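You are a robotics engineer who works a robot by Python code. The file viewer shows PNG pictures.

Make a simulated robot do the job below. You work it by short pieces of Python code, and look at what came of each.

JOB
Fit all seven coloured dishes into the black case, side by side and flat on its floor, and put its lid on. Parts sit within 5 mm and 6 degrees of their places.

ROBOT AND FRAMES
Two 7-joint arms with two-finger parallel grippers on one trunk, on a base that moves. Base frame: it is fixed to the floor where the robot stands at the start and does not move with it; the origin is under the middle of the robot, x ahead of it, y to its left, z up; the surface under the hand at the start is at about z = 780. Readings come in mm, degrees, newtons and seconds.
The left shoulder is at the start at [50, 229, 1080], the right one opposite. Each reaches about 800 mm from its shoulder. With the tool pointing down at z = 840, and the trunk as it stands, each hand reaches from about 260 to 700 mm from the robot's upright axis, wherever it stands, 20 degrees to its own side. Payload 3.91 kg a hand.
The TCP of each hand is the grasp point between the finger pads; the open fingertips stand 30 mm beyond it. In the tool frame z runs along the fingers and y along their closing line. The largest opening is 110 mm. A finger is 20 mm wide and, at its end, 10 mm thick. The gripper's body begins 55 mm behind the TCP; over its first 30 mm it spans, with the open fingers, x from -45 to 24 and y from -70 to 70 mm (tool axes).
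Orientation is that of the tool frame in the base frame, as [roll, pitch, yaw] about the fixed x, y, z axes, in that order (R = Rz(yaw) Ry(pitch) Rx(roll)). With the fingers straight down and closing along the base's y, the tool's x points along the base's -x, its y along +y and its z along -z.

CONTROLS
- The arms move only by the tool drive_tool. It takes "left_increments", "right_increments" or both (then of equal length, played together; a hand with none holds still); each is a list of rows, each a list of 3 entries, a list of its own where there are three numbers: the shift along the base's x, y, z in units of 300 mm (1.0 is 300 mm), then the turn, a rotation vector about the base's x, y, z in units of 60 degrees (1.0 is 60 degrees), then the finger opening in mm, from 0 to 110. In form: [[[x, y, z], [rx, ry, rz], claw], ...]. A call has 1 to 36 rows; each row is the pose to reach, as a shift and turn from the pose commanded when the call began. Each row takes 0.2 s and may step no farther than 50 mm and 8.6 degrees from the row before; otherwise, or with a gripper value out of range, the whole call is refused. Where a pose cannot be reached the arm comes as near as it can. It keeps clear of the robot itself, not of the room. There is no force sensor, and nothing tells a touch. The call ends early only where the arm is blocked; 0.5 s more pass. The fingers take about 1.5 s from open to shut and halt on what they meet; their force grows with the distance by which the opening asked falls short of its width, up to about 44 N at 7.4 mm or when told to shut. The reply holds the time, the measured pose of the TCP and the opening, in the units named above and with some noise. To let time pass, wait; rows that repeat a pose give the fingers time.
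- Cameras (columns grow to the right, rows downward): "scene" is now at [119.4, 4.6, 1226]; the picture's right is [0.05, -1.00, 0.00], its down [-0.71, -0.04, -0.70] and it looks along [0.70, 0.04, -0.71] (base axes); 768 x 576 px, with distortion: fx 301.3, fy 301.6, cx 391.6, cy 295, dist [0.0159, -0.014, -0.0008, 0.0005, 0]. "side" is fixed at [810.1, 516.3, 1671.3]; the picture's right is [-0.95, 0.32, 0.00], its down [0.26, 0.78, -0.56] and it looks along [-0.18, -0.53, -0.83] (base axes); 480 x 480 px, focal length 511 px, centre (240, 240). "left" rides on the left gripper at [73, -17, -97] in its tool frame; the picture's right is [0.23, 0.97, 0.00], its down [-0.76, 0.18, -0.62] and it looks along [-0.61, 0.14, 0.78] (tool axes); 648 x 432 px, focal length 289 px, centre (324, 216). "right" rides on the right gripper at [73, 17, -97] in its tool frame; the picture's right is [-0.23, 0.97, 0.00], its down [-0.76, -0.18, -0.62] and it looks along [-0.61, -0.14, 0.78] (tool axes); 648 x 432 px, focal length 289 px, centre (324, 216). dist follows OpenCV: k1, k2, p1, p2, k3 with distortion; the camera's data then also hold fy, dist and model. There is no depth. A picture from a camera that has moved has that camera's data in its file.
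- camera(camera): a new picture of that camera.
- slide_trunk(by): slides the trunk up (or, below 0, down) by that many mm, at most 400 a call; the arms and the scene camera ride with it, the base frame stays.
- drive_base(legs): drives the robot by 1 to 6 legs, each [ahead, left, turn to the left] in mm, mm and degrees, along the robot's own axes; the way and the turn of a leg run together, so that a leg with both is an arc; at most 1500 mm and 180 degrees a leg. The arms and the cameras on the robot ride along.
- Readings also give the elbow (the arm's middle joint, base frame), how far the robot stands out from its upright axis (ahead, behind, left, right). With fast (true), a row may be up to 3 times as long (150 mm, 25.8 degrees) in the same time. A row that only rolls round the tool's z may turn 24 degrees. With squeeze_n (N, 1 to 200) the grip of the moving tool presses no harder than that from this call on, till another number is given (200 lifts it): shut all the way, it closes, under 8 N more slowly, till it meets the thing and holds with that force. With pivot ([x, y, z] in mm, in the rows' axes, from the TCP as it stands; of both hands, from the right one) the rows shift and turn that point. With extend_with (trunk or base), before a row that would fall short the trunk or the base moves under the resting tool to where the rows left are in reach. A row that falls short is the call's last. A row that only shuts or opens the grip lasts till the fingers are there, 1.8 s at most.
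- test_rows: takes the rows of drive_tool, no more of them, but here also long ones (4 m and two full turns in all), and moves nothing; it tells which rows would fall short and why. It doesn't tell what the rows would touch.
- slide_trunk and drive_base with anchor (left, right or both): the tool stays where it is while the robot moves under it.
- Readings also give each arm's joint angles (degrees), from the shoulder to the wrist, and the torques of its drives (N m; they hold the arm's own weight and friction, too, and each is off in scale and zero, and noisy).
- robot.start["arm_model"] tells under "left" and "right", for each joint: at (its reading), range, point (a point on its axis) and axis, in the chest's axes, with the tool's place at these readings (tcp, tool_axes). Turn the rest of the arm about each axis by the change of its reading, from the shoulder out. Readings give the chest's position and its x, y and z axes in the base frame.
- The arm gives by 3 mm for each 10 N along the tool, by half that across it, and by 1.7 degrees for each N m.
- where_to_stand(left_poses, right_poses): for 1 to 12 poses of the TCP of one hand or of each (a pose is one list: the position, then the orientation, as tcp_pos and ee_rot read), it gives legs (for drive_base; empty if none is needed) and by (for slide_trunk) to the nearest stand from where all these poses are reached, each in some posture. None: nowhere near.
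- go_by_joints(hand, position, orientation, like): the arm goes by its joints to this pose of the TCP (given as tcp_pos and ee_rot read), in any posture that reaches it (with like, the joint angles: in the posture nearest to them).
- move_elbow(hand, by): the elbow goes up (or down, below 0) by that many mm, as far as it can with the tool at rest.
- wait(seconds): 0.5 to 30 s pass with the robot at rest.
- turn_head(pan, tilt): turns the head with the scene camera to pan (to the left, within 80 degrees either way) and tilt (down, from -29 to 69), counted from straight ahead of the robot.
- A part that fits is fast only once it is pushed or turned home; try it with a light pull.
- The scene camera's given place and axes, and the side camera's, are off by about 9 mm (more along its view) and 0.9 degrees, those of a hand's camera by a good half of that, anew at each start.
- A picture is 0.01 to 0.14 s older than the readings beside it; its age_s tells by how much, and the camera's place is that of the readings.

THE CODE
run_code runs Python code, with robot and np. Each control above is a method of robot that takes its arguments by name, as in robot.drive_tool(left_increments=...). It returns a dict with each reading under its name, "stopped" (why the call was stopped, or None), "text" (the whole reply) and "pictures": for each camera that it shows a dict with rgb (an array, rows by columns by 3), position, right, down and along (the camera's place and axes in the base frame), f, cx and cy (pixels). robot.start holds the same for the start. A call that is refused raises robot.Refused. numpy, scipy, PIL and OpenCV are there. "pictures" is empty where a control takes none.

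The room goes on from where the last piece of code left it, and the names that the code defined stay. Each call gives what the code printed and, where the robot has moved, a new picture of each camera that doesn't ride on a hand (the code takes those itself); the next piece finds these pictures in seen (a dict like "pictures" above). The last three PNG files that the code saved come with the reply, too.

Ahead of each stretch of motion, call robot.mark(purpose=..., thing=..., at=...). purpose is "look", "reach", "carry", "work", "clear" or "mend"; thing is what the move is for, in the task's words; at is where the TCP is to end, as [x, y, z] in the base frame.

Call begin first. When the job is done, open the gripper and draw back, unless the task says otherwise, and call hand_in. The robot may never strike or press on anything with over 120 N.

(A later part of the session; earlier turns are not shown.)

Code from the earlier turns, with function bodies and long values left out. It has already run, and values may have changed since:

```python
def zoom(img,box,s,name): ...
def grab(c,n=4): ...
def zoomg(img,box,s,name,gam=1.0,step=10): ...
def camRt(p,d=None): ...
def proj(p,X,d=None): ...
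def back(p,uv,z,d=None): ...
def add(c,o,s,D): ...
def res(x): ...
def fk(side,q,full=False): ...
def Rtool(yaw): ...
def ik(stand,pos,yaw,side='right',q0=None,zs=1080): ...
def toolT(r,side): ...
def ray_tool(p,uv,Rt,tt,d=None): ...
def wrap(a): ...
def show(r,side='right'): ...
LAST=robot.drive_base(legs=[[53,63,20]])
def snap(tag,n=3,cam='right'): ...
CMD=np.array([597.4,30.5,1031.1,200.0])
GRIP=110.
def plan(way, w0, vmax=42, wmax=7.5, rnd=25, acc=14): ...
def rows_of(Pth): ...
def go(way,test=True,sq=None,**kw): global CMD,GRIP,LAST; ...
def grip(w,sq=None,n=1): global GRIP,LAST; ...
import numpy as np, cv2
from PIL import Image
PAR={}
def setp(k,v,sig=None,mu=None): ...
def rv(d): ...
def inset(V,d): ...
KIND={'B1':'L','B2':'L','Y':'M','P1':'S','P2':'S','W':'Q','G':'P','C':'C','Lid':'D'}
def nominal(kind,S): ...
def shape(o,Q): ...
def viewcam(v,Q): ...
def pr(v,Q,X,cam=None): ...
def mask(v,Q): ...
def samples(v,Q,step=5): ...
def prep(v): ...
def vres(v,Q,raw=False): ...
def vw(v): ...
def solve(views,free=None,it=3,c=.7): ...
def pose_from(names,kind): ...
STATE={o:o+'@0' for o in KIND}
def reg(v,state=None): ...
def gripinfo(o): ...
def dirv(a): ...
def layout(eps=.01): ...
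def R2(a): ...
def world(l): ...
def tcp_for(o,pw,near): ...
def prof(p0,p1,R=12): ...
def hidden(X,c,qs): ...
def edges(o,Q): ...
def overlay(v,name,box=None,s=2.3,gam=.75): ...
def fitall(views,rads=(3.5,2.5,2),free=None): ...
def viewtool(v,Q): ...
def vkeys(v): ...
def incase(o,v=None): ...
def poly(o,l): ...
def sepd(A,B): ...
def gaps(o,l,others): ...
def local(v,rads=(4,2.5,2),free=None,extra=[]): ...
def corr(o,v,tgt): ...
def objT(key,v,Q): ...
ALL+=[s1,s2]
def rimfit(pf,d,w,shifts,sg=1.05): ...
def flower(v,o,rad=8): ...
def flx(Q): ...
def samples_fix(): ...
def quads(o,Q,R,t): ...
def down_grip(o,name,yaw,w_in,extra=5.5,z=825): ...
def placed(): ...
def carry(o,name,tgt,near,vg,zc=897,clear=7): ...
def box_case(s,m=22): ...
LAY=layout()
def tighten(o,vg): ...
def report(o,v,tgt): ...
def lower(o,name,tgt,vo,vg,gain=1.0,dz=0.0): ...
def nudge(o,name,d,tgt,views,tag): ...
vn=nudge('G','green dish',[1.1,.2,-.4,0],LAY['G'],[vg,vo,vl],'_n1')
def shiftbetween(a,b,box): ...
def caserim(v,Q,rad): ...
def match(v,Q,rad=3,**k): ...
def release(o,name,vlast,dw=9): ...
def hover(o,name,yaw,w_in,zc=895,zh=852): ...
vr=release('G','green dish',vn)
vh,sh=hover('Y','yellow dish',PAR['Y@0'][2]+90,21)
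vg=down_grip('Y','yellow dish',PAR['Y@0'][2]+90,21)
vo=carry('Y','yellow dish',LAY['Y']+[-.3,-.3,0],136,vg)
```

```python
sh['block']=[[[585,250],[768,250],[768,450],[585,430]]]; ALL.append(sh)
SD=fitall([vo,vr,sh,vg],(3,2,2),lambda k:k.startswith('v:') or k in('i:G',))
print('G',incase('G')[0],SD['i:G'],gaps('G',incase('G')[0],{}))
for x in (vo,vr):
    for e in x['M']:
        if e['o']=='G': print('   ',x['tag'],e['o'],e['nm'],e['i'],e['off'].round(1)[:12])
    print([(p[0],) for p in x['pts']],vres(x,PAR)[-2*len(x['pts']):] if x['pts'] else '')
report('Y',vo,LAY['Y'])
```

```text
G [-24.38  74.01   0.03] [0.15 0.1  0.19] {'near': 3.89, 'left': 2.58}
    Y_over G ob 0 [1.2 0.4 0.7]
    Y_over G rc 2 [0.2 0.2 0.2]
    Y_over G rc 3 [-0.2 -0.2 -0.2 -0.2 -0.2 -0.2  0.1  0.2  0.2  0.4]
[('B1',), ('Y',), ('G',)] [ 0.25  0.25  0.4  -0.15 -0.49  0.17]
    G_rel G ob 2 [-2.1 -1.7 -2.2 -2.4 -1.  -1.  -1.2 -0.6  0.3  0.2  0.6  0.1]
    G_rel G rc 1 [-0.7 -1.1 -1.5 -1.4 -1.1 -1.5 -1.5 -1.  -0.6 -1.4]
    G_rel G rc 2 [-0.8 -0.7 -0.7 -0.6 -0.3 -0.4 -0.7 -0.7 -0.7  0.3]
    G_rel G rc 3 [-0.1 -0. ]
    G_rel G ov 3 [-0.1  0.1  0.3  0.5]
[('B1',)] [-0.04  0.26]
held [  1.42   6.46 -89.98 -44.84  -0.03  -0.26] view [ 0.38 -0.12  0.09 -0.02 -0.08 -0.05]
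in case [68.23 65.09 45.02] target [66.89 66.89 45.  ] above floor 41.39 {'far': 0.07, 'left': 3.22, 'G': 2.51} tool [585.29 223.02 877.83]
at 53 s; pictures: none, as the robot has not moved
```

```python
vl=lower('Y','yellow dish',LAY['Y']+[-.2,0,0],vo,vg,gain=.85,dz=.3)
```

```text
corr [ -1.58   1.76 -41.39  -0.02]
7 rows; cmd [582.1  226.05 837.16 136.34] 38.69551875320022
t 54.4 stopped None tcp [582.7, 226.3, 837.8] [-179.9, -0.2, 136.5] w 33.6 q [84.5, 9.1, -90.6, 59.6, -93.8, 86.0, -65.7] chest [40.1, 71.8, 1078.9] base [42.1, 70.7, 20.1]
held [  1.43   6.45 -89.99 -44.81  -0.03  -0.26] view [ 0.36 -0.72  0.3   0.   -0.04  0.05]
in case [66.18 67.38 45.07] target [66.69 66.89 45.  ] above floor 1.31 {'far': 2.06, 'left': 0.9, 'G': 2.63} tool [583.14 225.24 837.72]
at 54 s; pictures: scene, side, a.png
```

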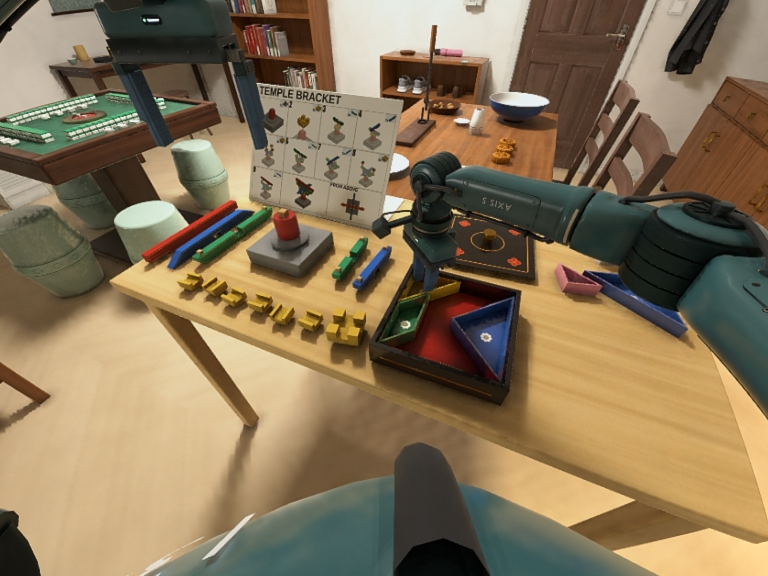

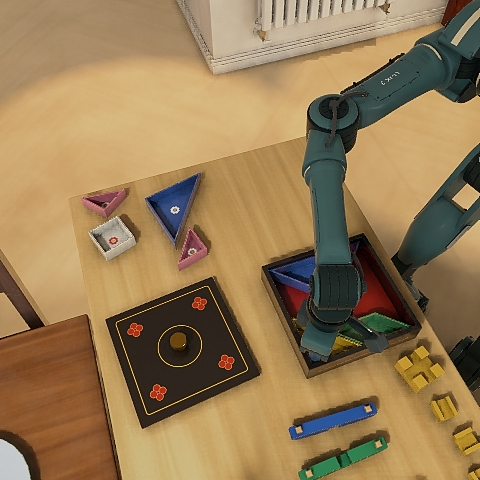

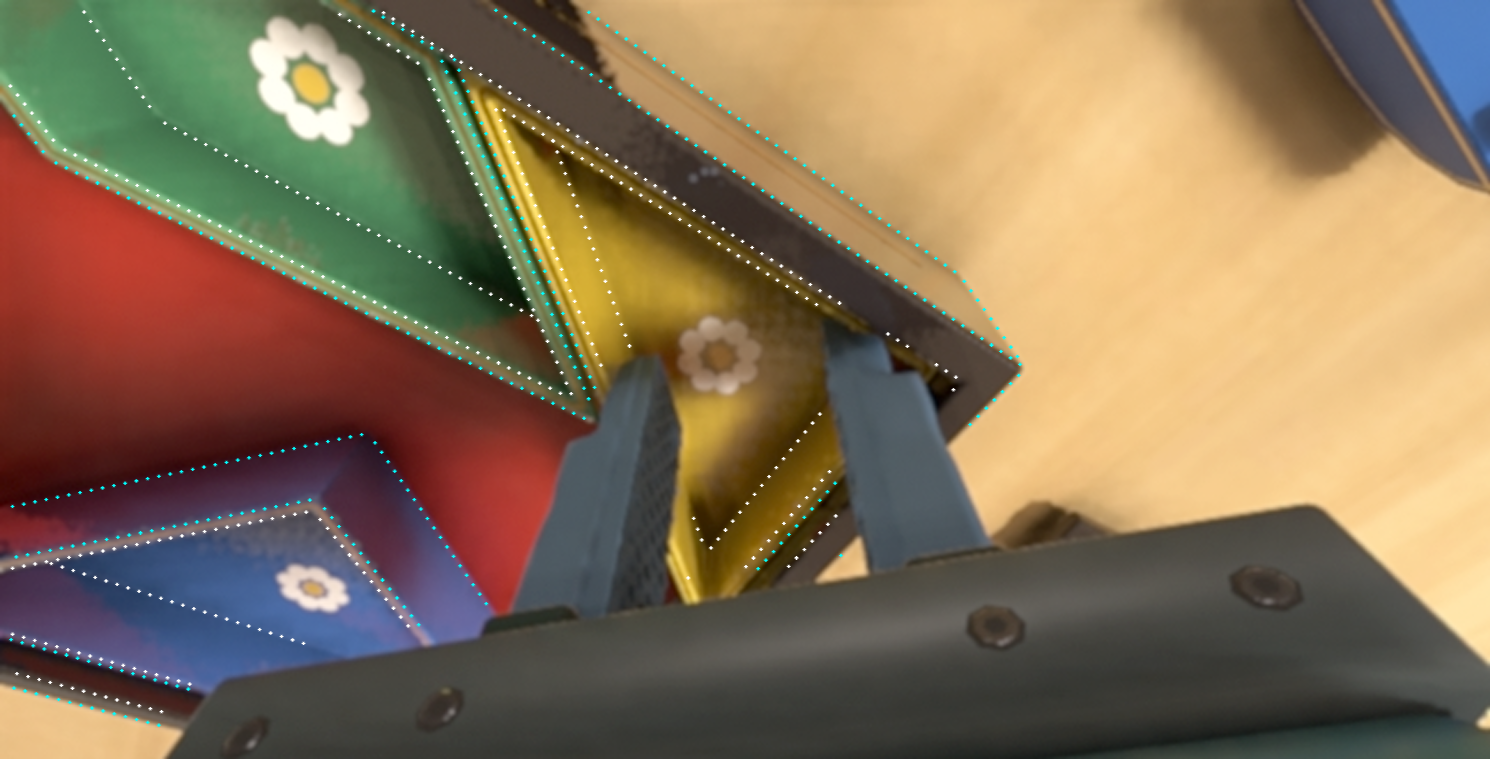

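```python
def release(o,name,vlast,dz=0,dw=9):
    global LAST,GRIP,CMD
    l=incase(o,vlast)[0]
    robot.mark(purpose='clear',thing=name,at=[float(CMD[0]),float(CMD[1]),885.])
    w=max(0,LAST['right_gripper_width']-dw); s=[0,0,dz/300]
    rows=([[s,[0,0,0],float(GRIP)]] if dz else [])+[[s,[0,0,0],float(w)]]
    LAST=robot.drive_tool(right_increments=rows); GRIP=w; CMD=CMD+[0,0,dz,0]; show(LAST)
    setp('i:'+o,world(l),[.7,.7,.6]); STATE[o]='i:'+o
    vr=reg(snap(o+'_rel')); ALL.append(vr); return vr
vr=release('Y','yellow dish',vl,dz=-1.0)
p=PAR['B2@0']; c,w=gripinfo('B2'); g=p[:2]+c*dirv(p[2]); print(g,p)
u=(g-CMD[:2])/np.linalg.norm(g-CMD[:2])
Pth=plan([[CMD[0],CMD[1],868,CMD[3],GRIP],[*(CMD[:2]+u*35),895,CMD[3]-6,GRIP],[*(g-u*20),891,p[2]+93,50],[*g,852,p[2]+90,50],[*g,825,p[2]+90,50]],GRIP)
print(robot.test_rows(right_increments=rows_of(Pth))['text'])
for st in [(42,70,20)]:
    for pos,y in [([*g,825],58),([737,-57,825],60)]: print(ik(st,pos,y))
s2=grab('side',3); s2['tag']='x'
im=np.ascontiguousarray(cv2.resize(s2['rgb'][0:400,300:480],None,fx=3,fy=3,interpolation=cv2.INTER_CUBIC))
an=np.radians(np.arange(0,361,10))
for z,col in [(300,(255,0,0)),(550,(0,255,0)),(760,(255,255,0)),(950,(0,255,255))]:
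    for r_ in (3,100,200):
        uv=pr(s2,PAR,np.c_[42+r_*np.cos(an),70.7+r_*np.sin(an),0*an+z]); cv2.polylines(im,[((uv-[300,0])*3).astype(np.int32)],False,col,1)
Image.fromarray(im).save('a.png')
```

```text
t 55.1 stopped None tcp [582.4, 226.3, 837.8] [-179.9, -0.2, 136.5] w 23.5 q [84.5, 9.2, -90.6, 60.0, -93.8, 86.0, -65.4] chest [40.0, 71.8, 1078.9] base [42.1, 70.7, 20.1]
[ 751.35 -179.83] [ 742.22 -174.18  -31.8 ]
every row is in reach
(array([ 83.6 ,  43.53, -91.65,  37.92, -88.07,  82.62, -43.67]), np.float64(0.0018556301847761348), array([ 458.01, -234.1 , 1052.88]))
(array([ 85.01,  35.19, -94.2 ,  45.65, -87.97,  82.1 , -29.53]), np.float64(0.0012142584714638748), array([ 470.61, -190.48, 1055.56]))
at 55 s; pictures: scene, side, a.png
```

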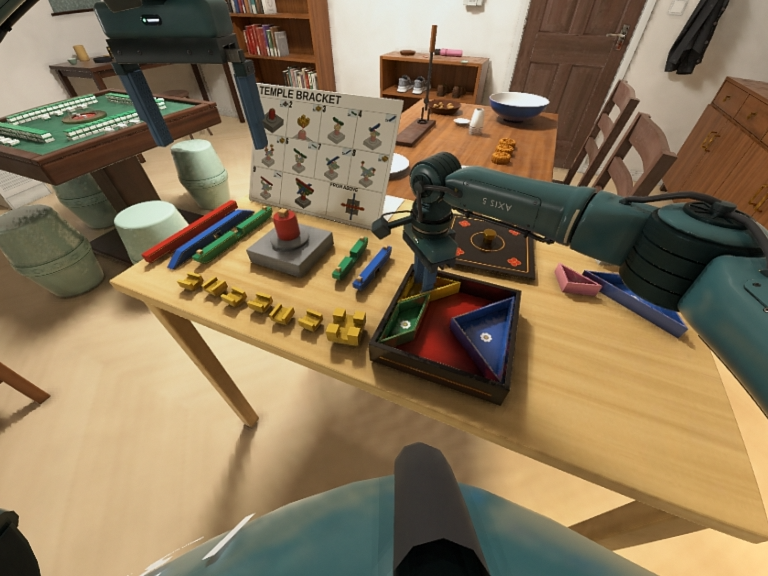

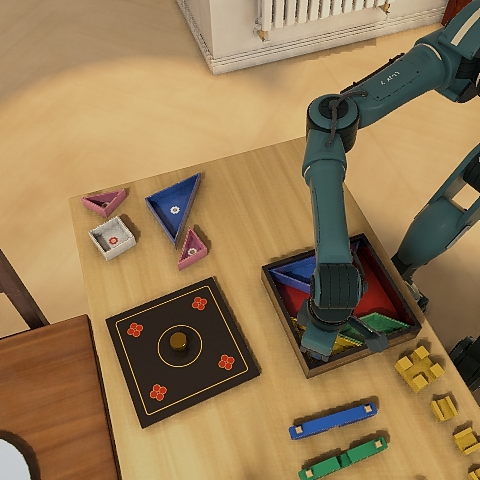

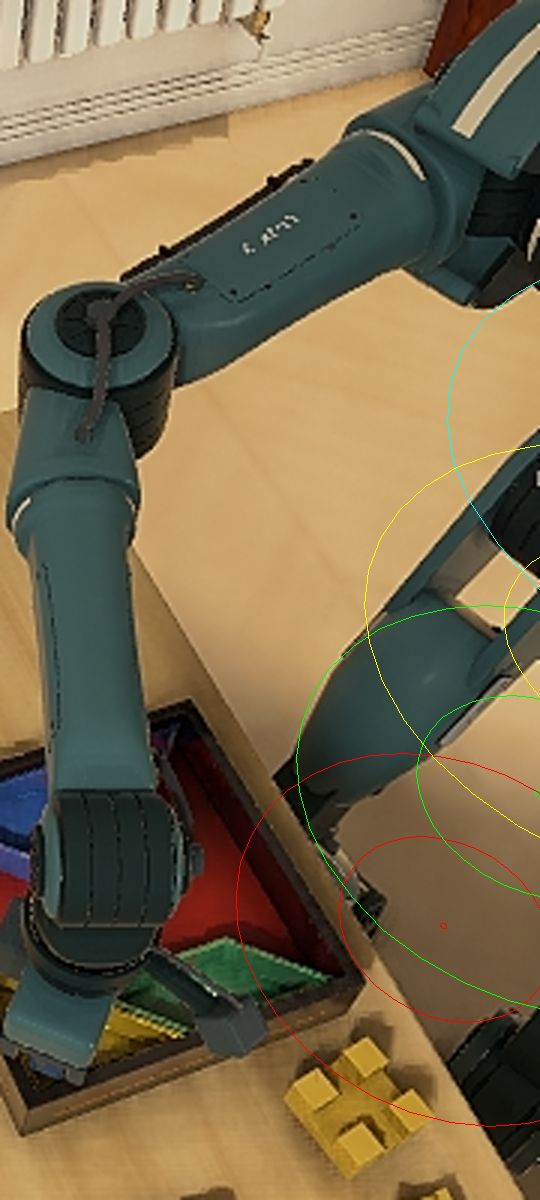

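```python
vh,sh=hover('B2','second large blue dish',PAR['B2@0'][2]+90,50)
local(vr,(4,2.5,2),free=lambda k:k in('v:Y_rel','i:Y')); print('Y',incase('Y')[0],gaps('Y',incase('Y')[0],{'G':incase('G')[0]}))
overlay(vr,'a.png'); local(sh,(3,2),free=lambda k:k=='v:'+sh['tag']); overlay(sh,'c.png',box_case(sh),5)
```

```text
16 rows; cmd [ 751.35 -179.83  852.     58.2 ] 50.0
t 58.7 stopped None tcp [751.7, -180.0, 853.7] [-179.7, 0.0, 58.5] w 49.7 q [84.6, 43.8, -86.1, 38.4, -92.4, 87.3, -44.1] chest [40.0, 71.8, 1078.9] base [42.1, 70.7, 20.1]
B2 [ 742.22 -174.18  -31.8 ] -> [ 742.51 -173.94  -31.96] [-0.38 -0.31 -0.04 -0.   -0.01 -0.06]
Y [66.01 66.57 44.96] {'far': 2.29, 'left': 1.71, 'G': 1.99}
at 59 s; pictures: scene, side, b.png, a.png, c.png
```

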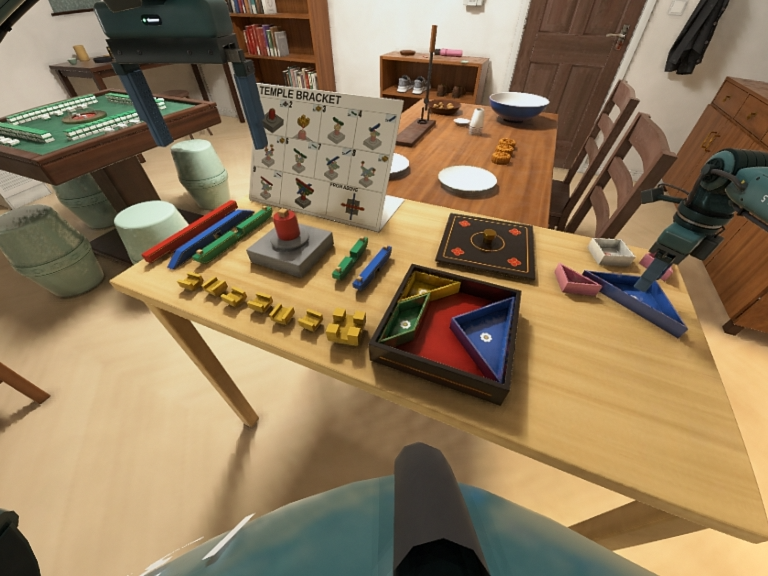

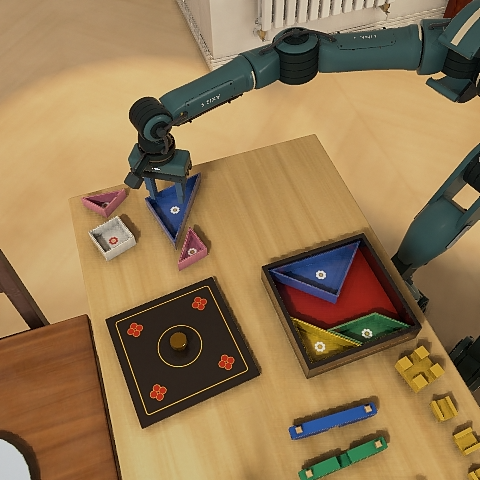

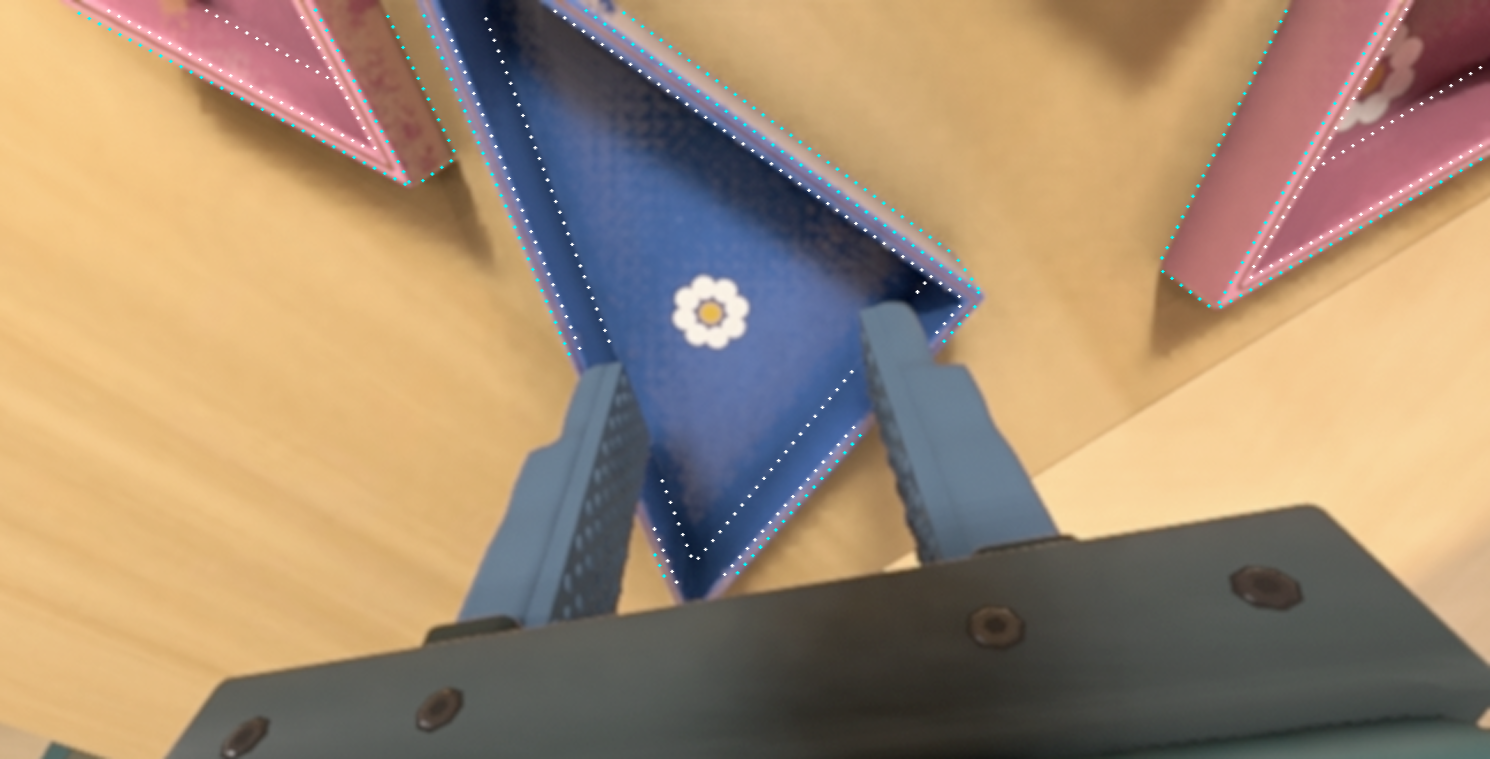

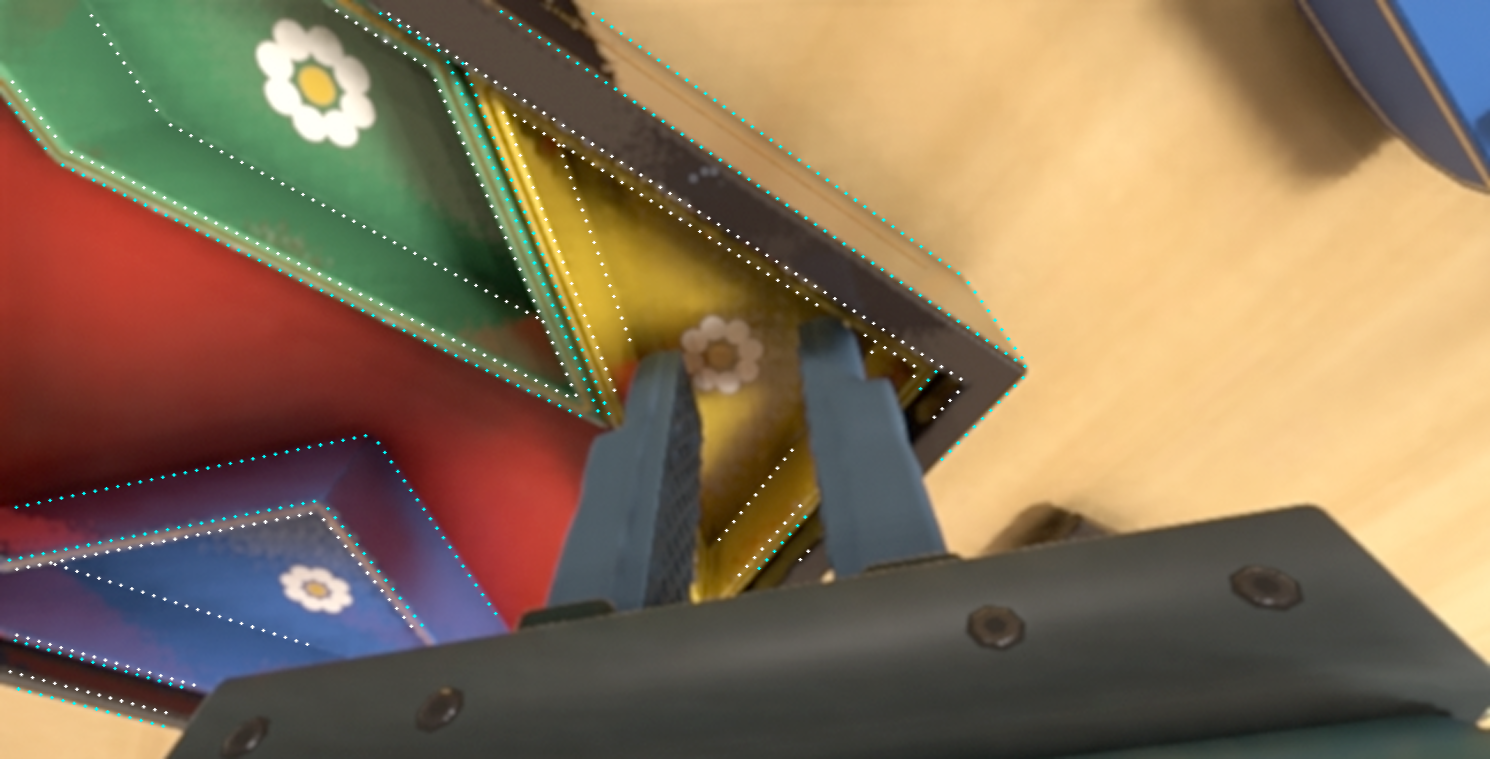

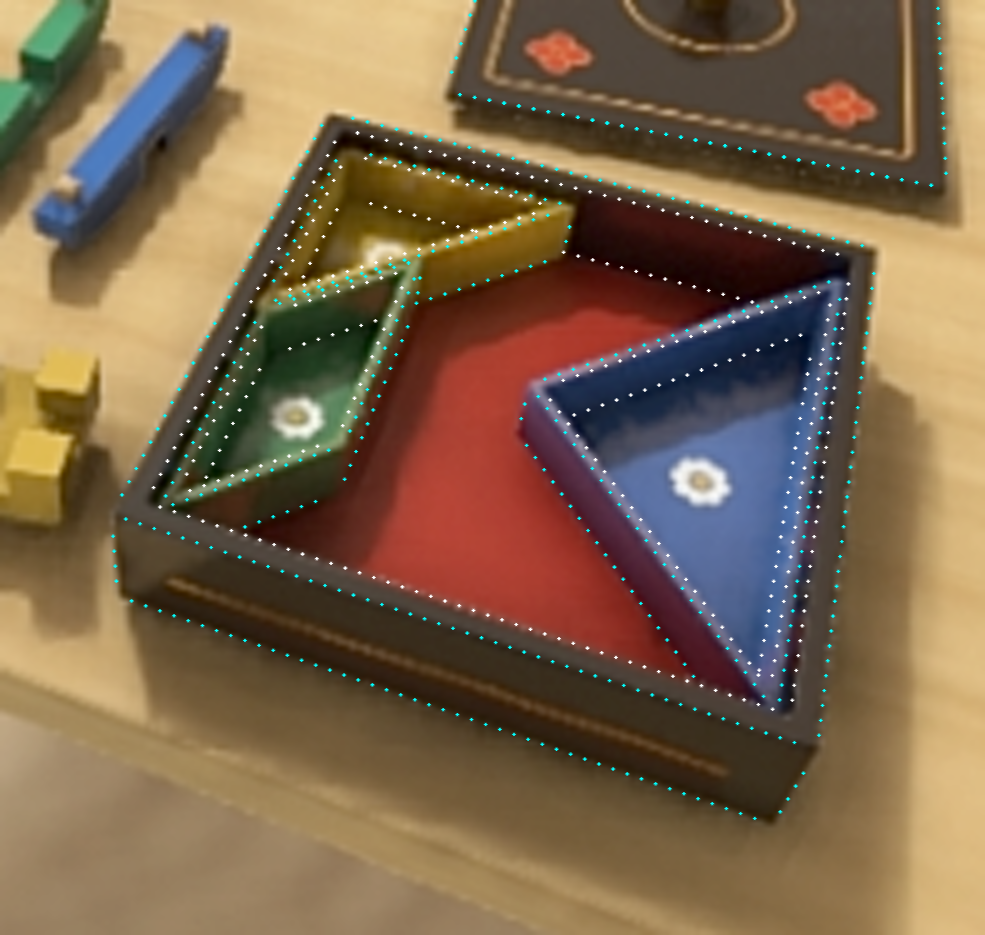

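```python
def down_grip(o,name,yaw,w_in,extra=5.0,z=825,pre=np.zeros(2)):
    p=PAR[STATE[o]]; c,w=gripinfo(o); g=p[:2]+c*dirv(p[2])-1.4*dirv(yaw)+pre
    robot.mark(purpose='reach',thing=name,at=[float(g[0]),float(g[1]),float(z)])
    if not go([[g[0],g[1],CMD[2]-6,yaw,w_in],[g[0],g[1],z,yaw,w_in]],rnd=4,acc=8): return None
    if abs(LAST['right_tcp_pos'][2]-z)>2.8: print('STOPPED HIGH'); return None
    grip(w+extra+(2.7 if KIND[o] in 'LMS' else 4.0)); print('contact expected',w)
    v=snap(o+'_grip'); Rt,tt=toolT(LAST,'right'); yw=np.degrees(np.arctan2(Rt[1,0],Rt[0,0]))
    hz=PAR['zt'][0]-(tt[2]+v['position'][2]-(Rt@PAR['_Xt'])[2])/2
    h0=np.r_[R2(-yw)@(p[:2]-tt[:2]),wrap(p[2]-yw),hz,0,0]; print('before',h0)
    if KIND[o] in 'LMS': h0[:2]=[1.4,(c+.6)*-np.sign(h0[2])]
    setp('h:'+o,h0,[3,3,3,1,.5,.5])
    STATE[o]='h:'+o; reg(v); ALL.append(v)
    local(v,(5,3)); tighten(o,v); local(v,(2,2)); print('held',PAR['h:'+o],PAR['v:'+v['tag']])
    for e in v['M']:
        if e['o']==o: print('   ',e['nm'],e['i'],e['off'].round(1)[:14])
    overlay(v,'a.png'); return v
vg=down_grip('B2','second large blue dish',PAR['B2@0'][2]+90,50,z=824.3)
```

```text
4 rows; cmd [ 750.88 -180.81  824.3    58.04] 50.0
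t 59.9 stopped None tcp [751.0, -181.8, 825.6] [-179.8, 0.0, 58.1] w 49.7 q [81.7, 43.4, -86.1, 37.1, -92.1, 84.3, -44.3] chest [40.0, 71.8, 1078.9] base [42.1, 70.7, 20.1]
t 65.1 stopped None tcp [751.1, -181.7, 825.6] [-179.8, 0.0, 58.2] w 61.3 q [81.7, 43.3, -86.1, 37.1, -92.1, 84.3, -44.4] chest [40.1, 71.8, 1078.9] base [42.1, 70.7, 20.1]
contact expected 59.79196501688055
before [  2.07  11.39 -90.16 -44.76   0.     0.  ]
held [  2.99  10.48 -88.99 -44.71  -0.11   0.05] [-0.56  0.08  0.11 -0.02 -0.03 -0.11]
    ob 0 [-1.1 -1.2 -0.8 -0.9 -1.1 -1.1 -0.9 -1.1 -0.8 -0.9 -1.1 -1.1 -1.1 -1. ]
    rc 0 [0.6 0.6 0.5 0.5 0.5 0.5 0.5 0.4 0.4 0.5 0.5 0.5 0.5 0.4]
    rc 1 [ 0.7  0.5  0.6  0.5  0.5  0.3  0.2  0.1  0.2 -0.1 -0.1 -0.3  0. ]
    rc 2 [0.3 0.2 0.2 0.6]
    ov 0 [-1.3 -1.1 -1.2  1. ]
at 66 s; pictures: scene, side, a.png
```

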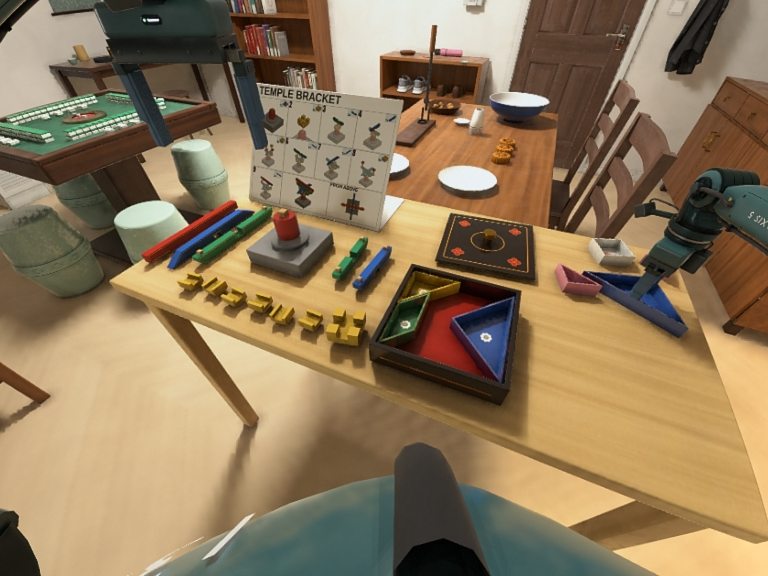

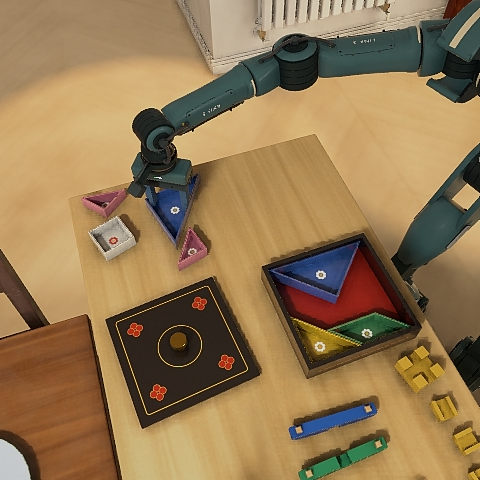

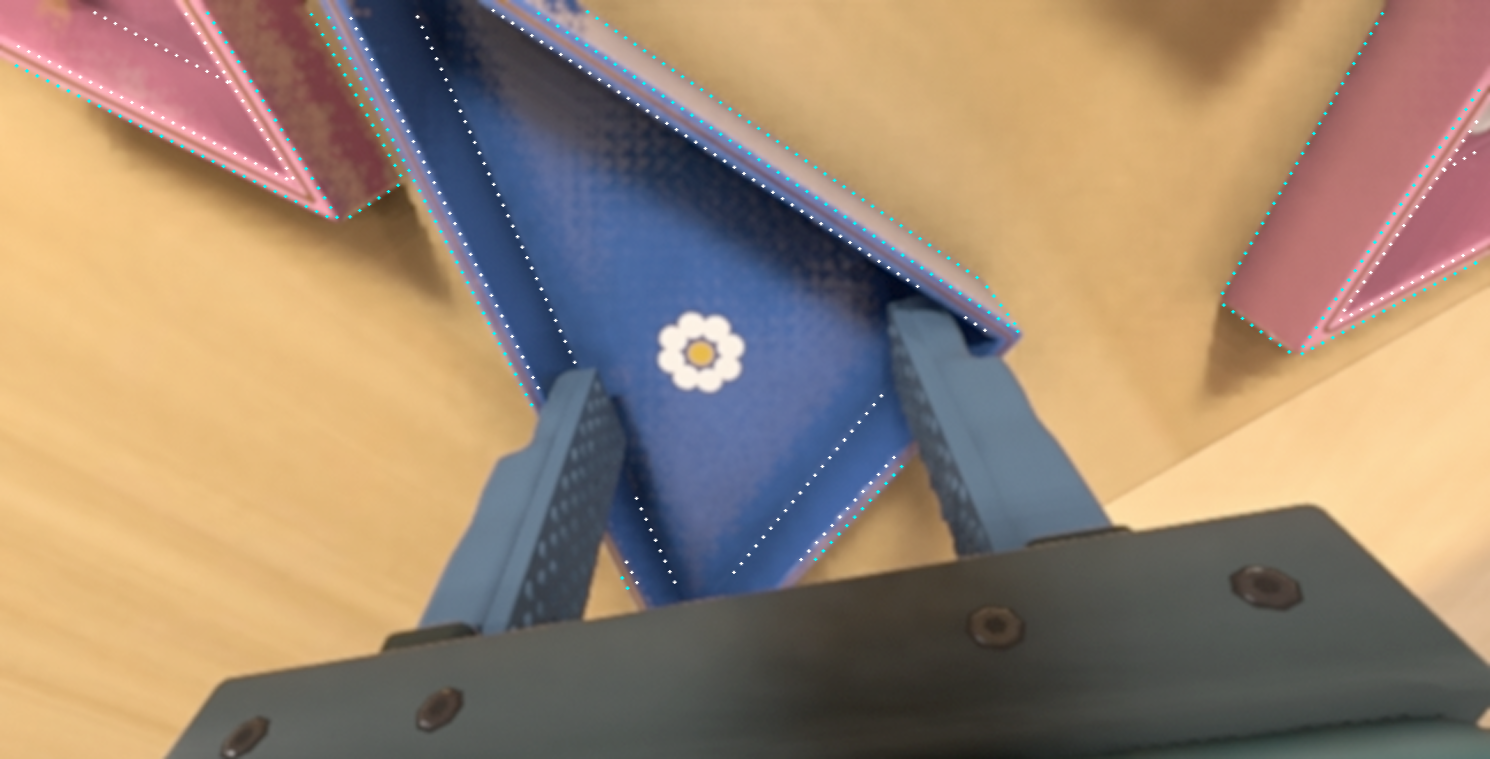

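```python
from scipy.optimize import minimize
def allgaps(o,l,others):
    A=poly(o,l); b=PAR['case'][1]
    return [b-A[:,0].max(),b+A[:,0].min(),b-A[:,1].max(),b+A[:,1].min()]+[sepd(A,poly(k,m)) for k,m in others.items()]
def bestfit(rem,fixed=None,beta=3.):
    fixed=placed() if fixed is None else fixed
    def f(x):
        L={o:np.r_[LAY[o][:2]+x[2*i:2*i+2],LAY[o][2]] for i,o in enumerate(rem)}; g=[]; done=dict(fixed)
        for o in rem: g+=allgaps(o,L[o],done); done[o]=L[o]
        return np.log(np.exp(-beta*np.array(g)).sum())
    s=minimize(f,np.zeros(2*len(rem)),method='Powell',options=dict(xtol=1e-2,ftol=1e-5))
    L={o:np.r_[LAY[o][:2]+s.x[2*i:2*i+2],LAY[o][2]] for i,o in enumerate(rem)}
    for o in rem: print(o,L[o],gaps(o,L[o],{**fixed,**{k:m for k,m in L.items() if k!=o}}))
    return L
print(placed())
bestfit(['B2','P1','P2','W']); TG=bestfit(['B2'])['B2']
vo=carry('B2','second large blue dish',TG,91,vg,clear=6)
```

```text
{'B1': array([  0.48, -66.93,  89.61]), 'Y': array([66.01, 66.57, 44.96]), 'G': array([-24.38,  74.01,   0.03])}
B2 [-66.54  -0.61   0.  ] {'near': 1.78, 'left': 4.06, 'right': 2.83, 'B1': 1.91, 'G': 2.5, 'P1': 1.98, 'W': 2.65}
P1 [ -0.35  32.64 270.  ] {'B1': 2.97, 'Y': 3.93, 'G': 1.87, 'B2': 1.98, 'W': 2.0}
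P2 [ 82.92 -50.01 180.  ] {'far': 1.96, 'right': 3.11, 'B1': 2.09, 'Y': 4.0, 'W': 2.07}
W [49.86 -0.06  0.  ] {'far': 2.31, 'B1': 1.84, 'Y': 1.87, 'G': 2.77, 'B2': 2.65, 'P1': 2.0, 'P2': 2.07}
B2 [-66.36  -0.19   0.  ] {'near': 1.96, 'left': 3.63, 'right': 3.26, 'B1': 2.08, 'G': 2.07}
17 rows; cmd [457.2  147.94 877.03  90.39] 67.49196501688056
t 69.9 stopped None tcp [456.8, 147.4, 877.4] [179.9, 0.2, 90.2] w 61.4 q [87.3, 28.2, -89.5, 105.7, -92.7, 90.0, 7.3] chest [42.1, 69.7, 1083.3] base [42.1, 70.7, 20.1]
held [  3.17  10.39 -89.03 -44.51  -0.19  -0.02] view [ 0.61 -0.78  0.55 -0.01 -0.05  0.05]
in case [-66.47  -1.17  -0.08] target [-66.36  -0.19   0.  ] z 833.193073620846 tilt 0.40654956558862554 {'near': 1.72, 'left': 4.57, 'right': 2.32, 'B1': 1.59, 'G': 2.71} tool [456.88 146.86 877.75]
at 71 s; pictures: scene, side, a.png, b.png
```

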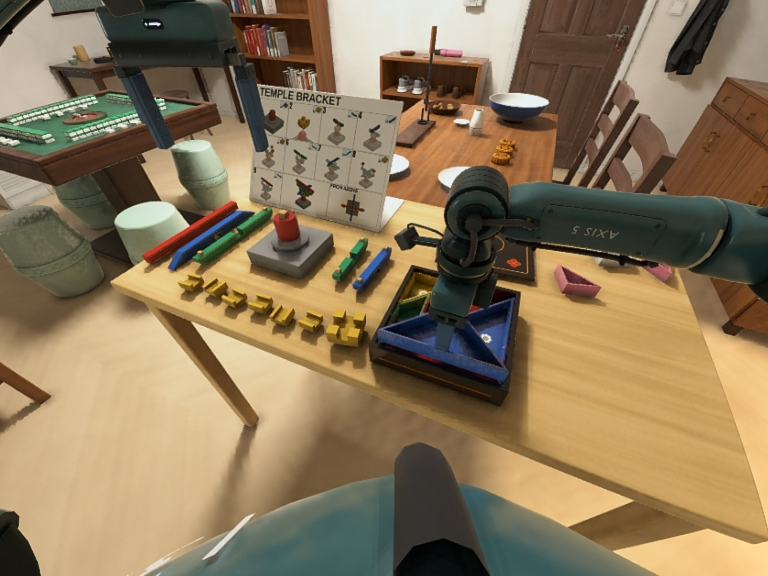

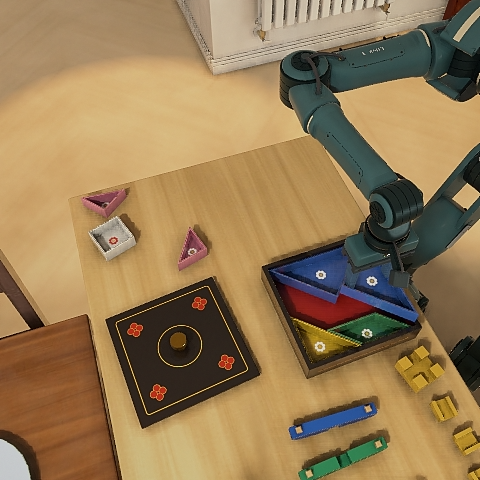

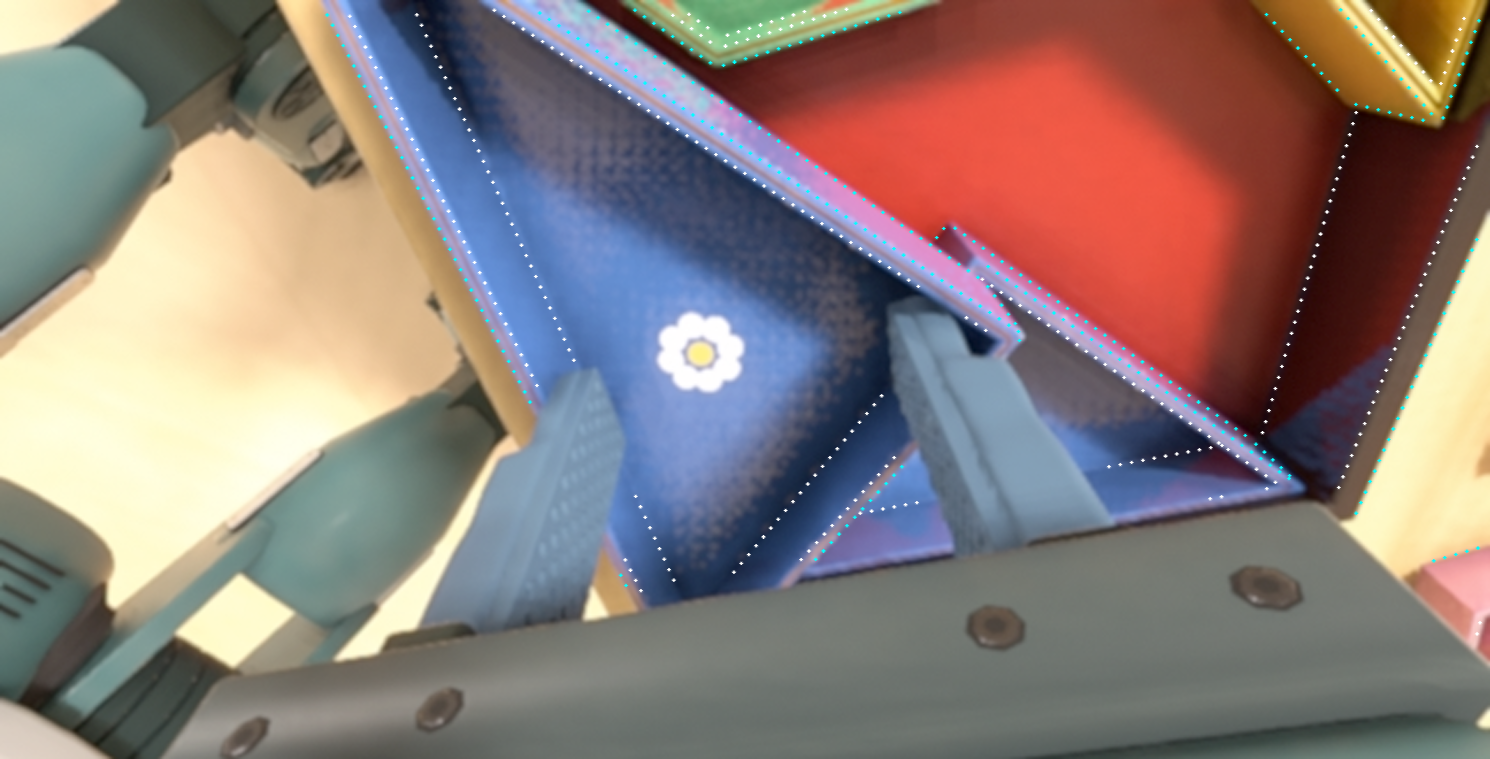

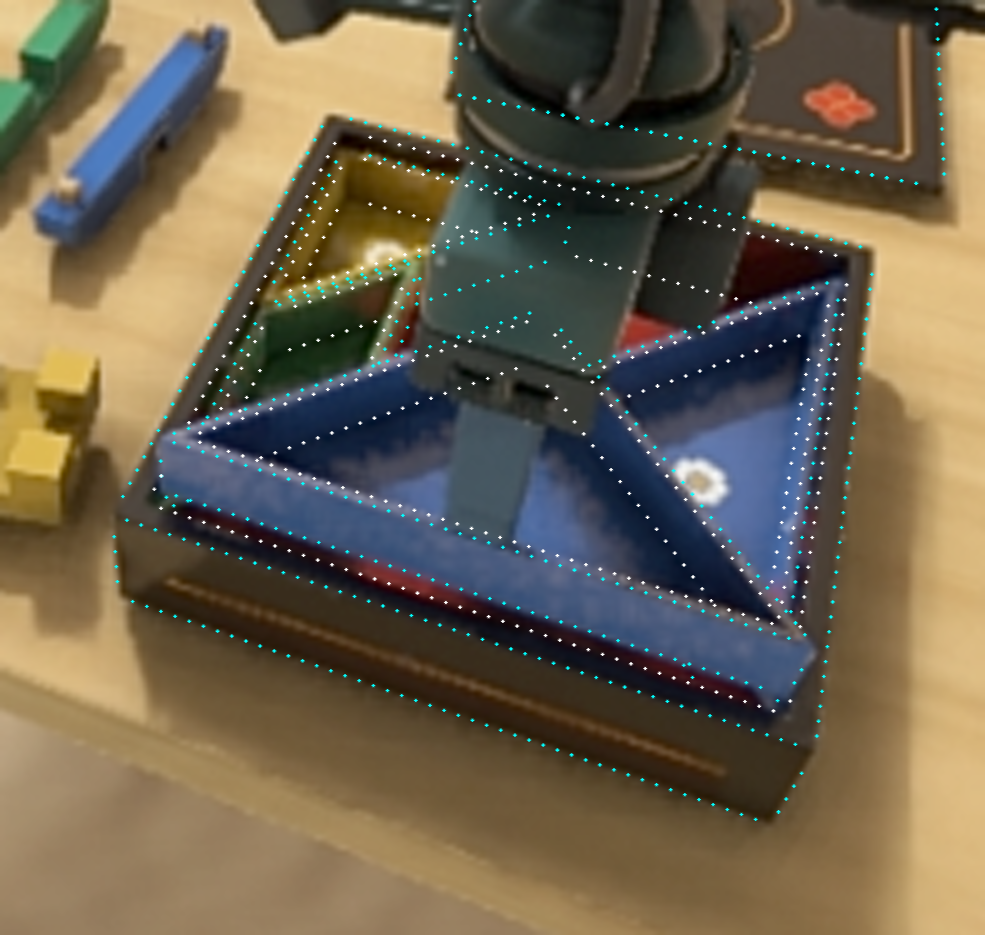

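```python
vl=lower('B2','second large blue dish',TG+[-.1,-.1,0],vo,vg,gain=.6,dz=.0)
```

```text
corr [ -0.01   0.9  -41.59   0.08]
7 rows; cmd [457.2  148.48 835.44  90.44] 67.49196501688056
t 73.1 stopped None tcp [456.3, 148.4, 836.3] [179.9, 0.1, 90.2] w 61.7 q [83.3, 27.9, -92.3, 104.7, -97.3, 86.3, 6.8] chest [41.8, 69.6, 1083.4] base [42.1, 70.7, 20.1]
held [  3.2   10.42 -89.1  -44.44  -0.21  -0.04] view [ 1.02 -0.64  0.8   0.03 -0.01  0.03]
in case [-66.53  -0.44  -0.17] target [-66.46  -0.29   0.  ] above floor 0.83 {'near': 1.5, 'left': 3.78, 'right': 3.11, 'B1': 2.3, 'G': 2.09} tool [456.86 147.46 836.91]
at 73 s; pictures: scene, side, a.png
```

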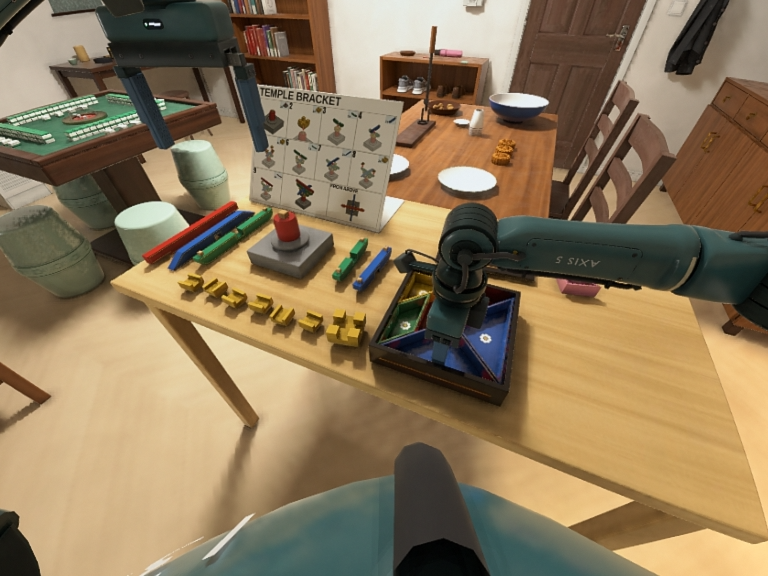

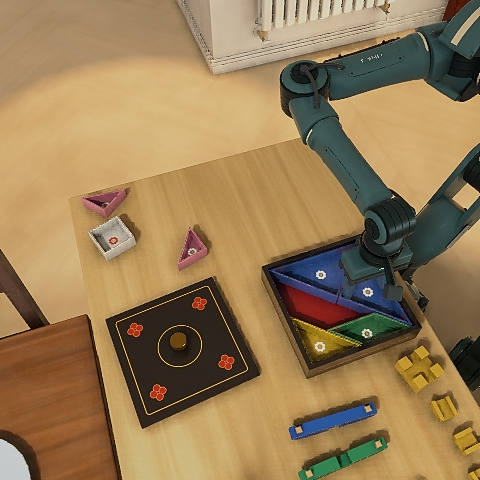

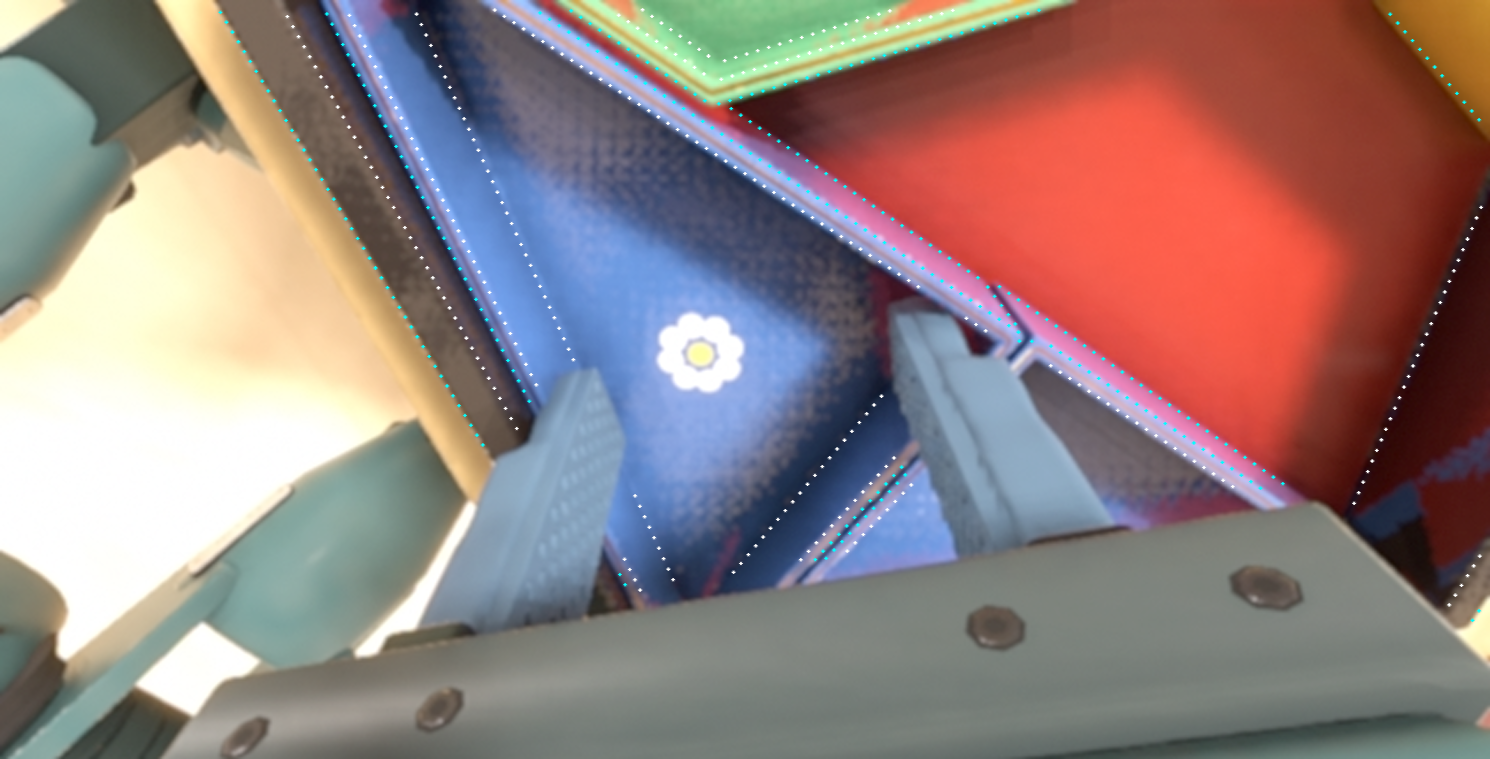

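```python
vr=release('B2','second large blue dish',vl)
vh,sh=hover('P1','small pink dish',PAR['P1@0'][2]-90,2.5)
local(vr,(4,2.5,2),free=lambda k:k in('v:B2_rel','i:B2')); print('B2',incase('B2')[0],gaps('B2',incase('B2')[0],{k:m for k,m in placed().items() if k!='B2'}))
overlay(vr,'a.png'); local(sh,(3,2),free=lambda k:k=='v:'+sh['tag']); overlay(sh,'c.png',box_case(sh),5)
```

```text
t 73.7 stopped None tcp [456.6, 148.4, 836.6] [179.9, 0.0, 90.4] w 51.4 q [83.1, 27.9, -92.3, 104.6, -97.3, 86.2, 6.8] chest [41.9, 69.7, 1083.3] base [42.1, 70.7, 20.1]
14 rows; cmd [734.5  -56.25 852.    60.31] 2.5
t 76.9 stopped None tcp [733.6, -56.8, 853.3] [-179.8, -0.2, 60.4] w 1.8 q [84.5, 36.5, -86.7, 48.1, -93.1, 87.0, -28.8] chest [41.9, 69.7, 1083.3] base [42.1, 70.7, 20.1]
P1 [736.64 -57.46 150.31] -> [734.79 -56.56 149.97] [ 0.48  0.54  0.13  0.   -0.11 -0.24]
B2 [-66.51  -0.95  -0.22] {'near': 1.45, 'left': 4.27, 'right': 2.62, 'B1': 1.99, 'G': 2.36}
at 77 s; pictures: scene, side, b.png, a.png, c.png
```

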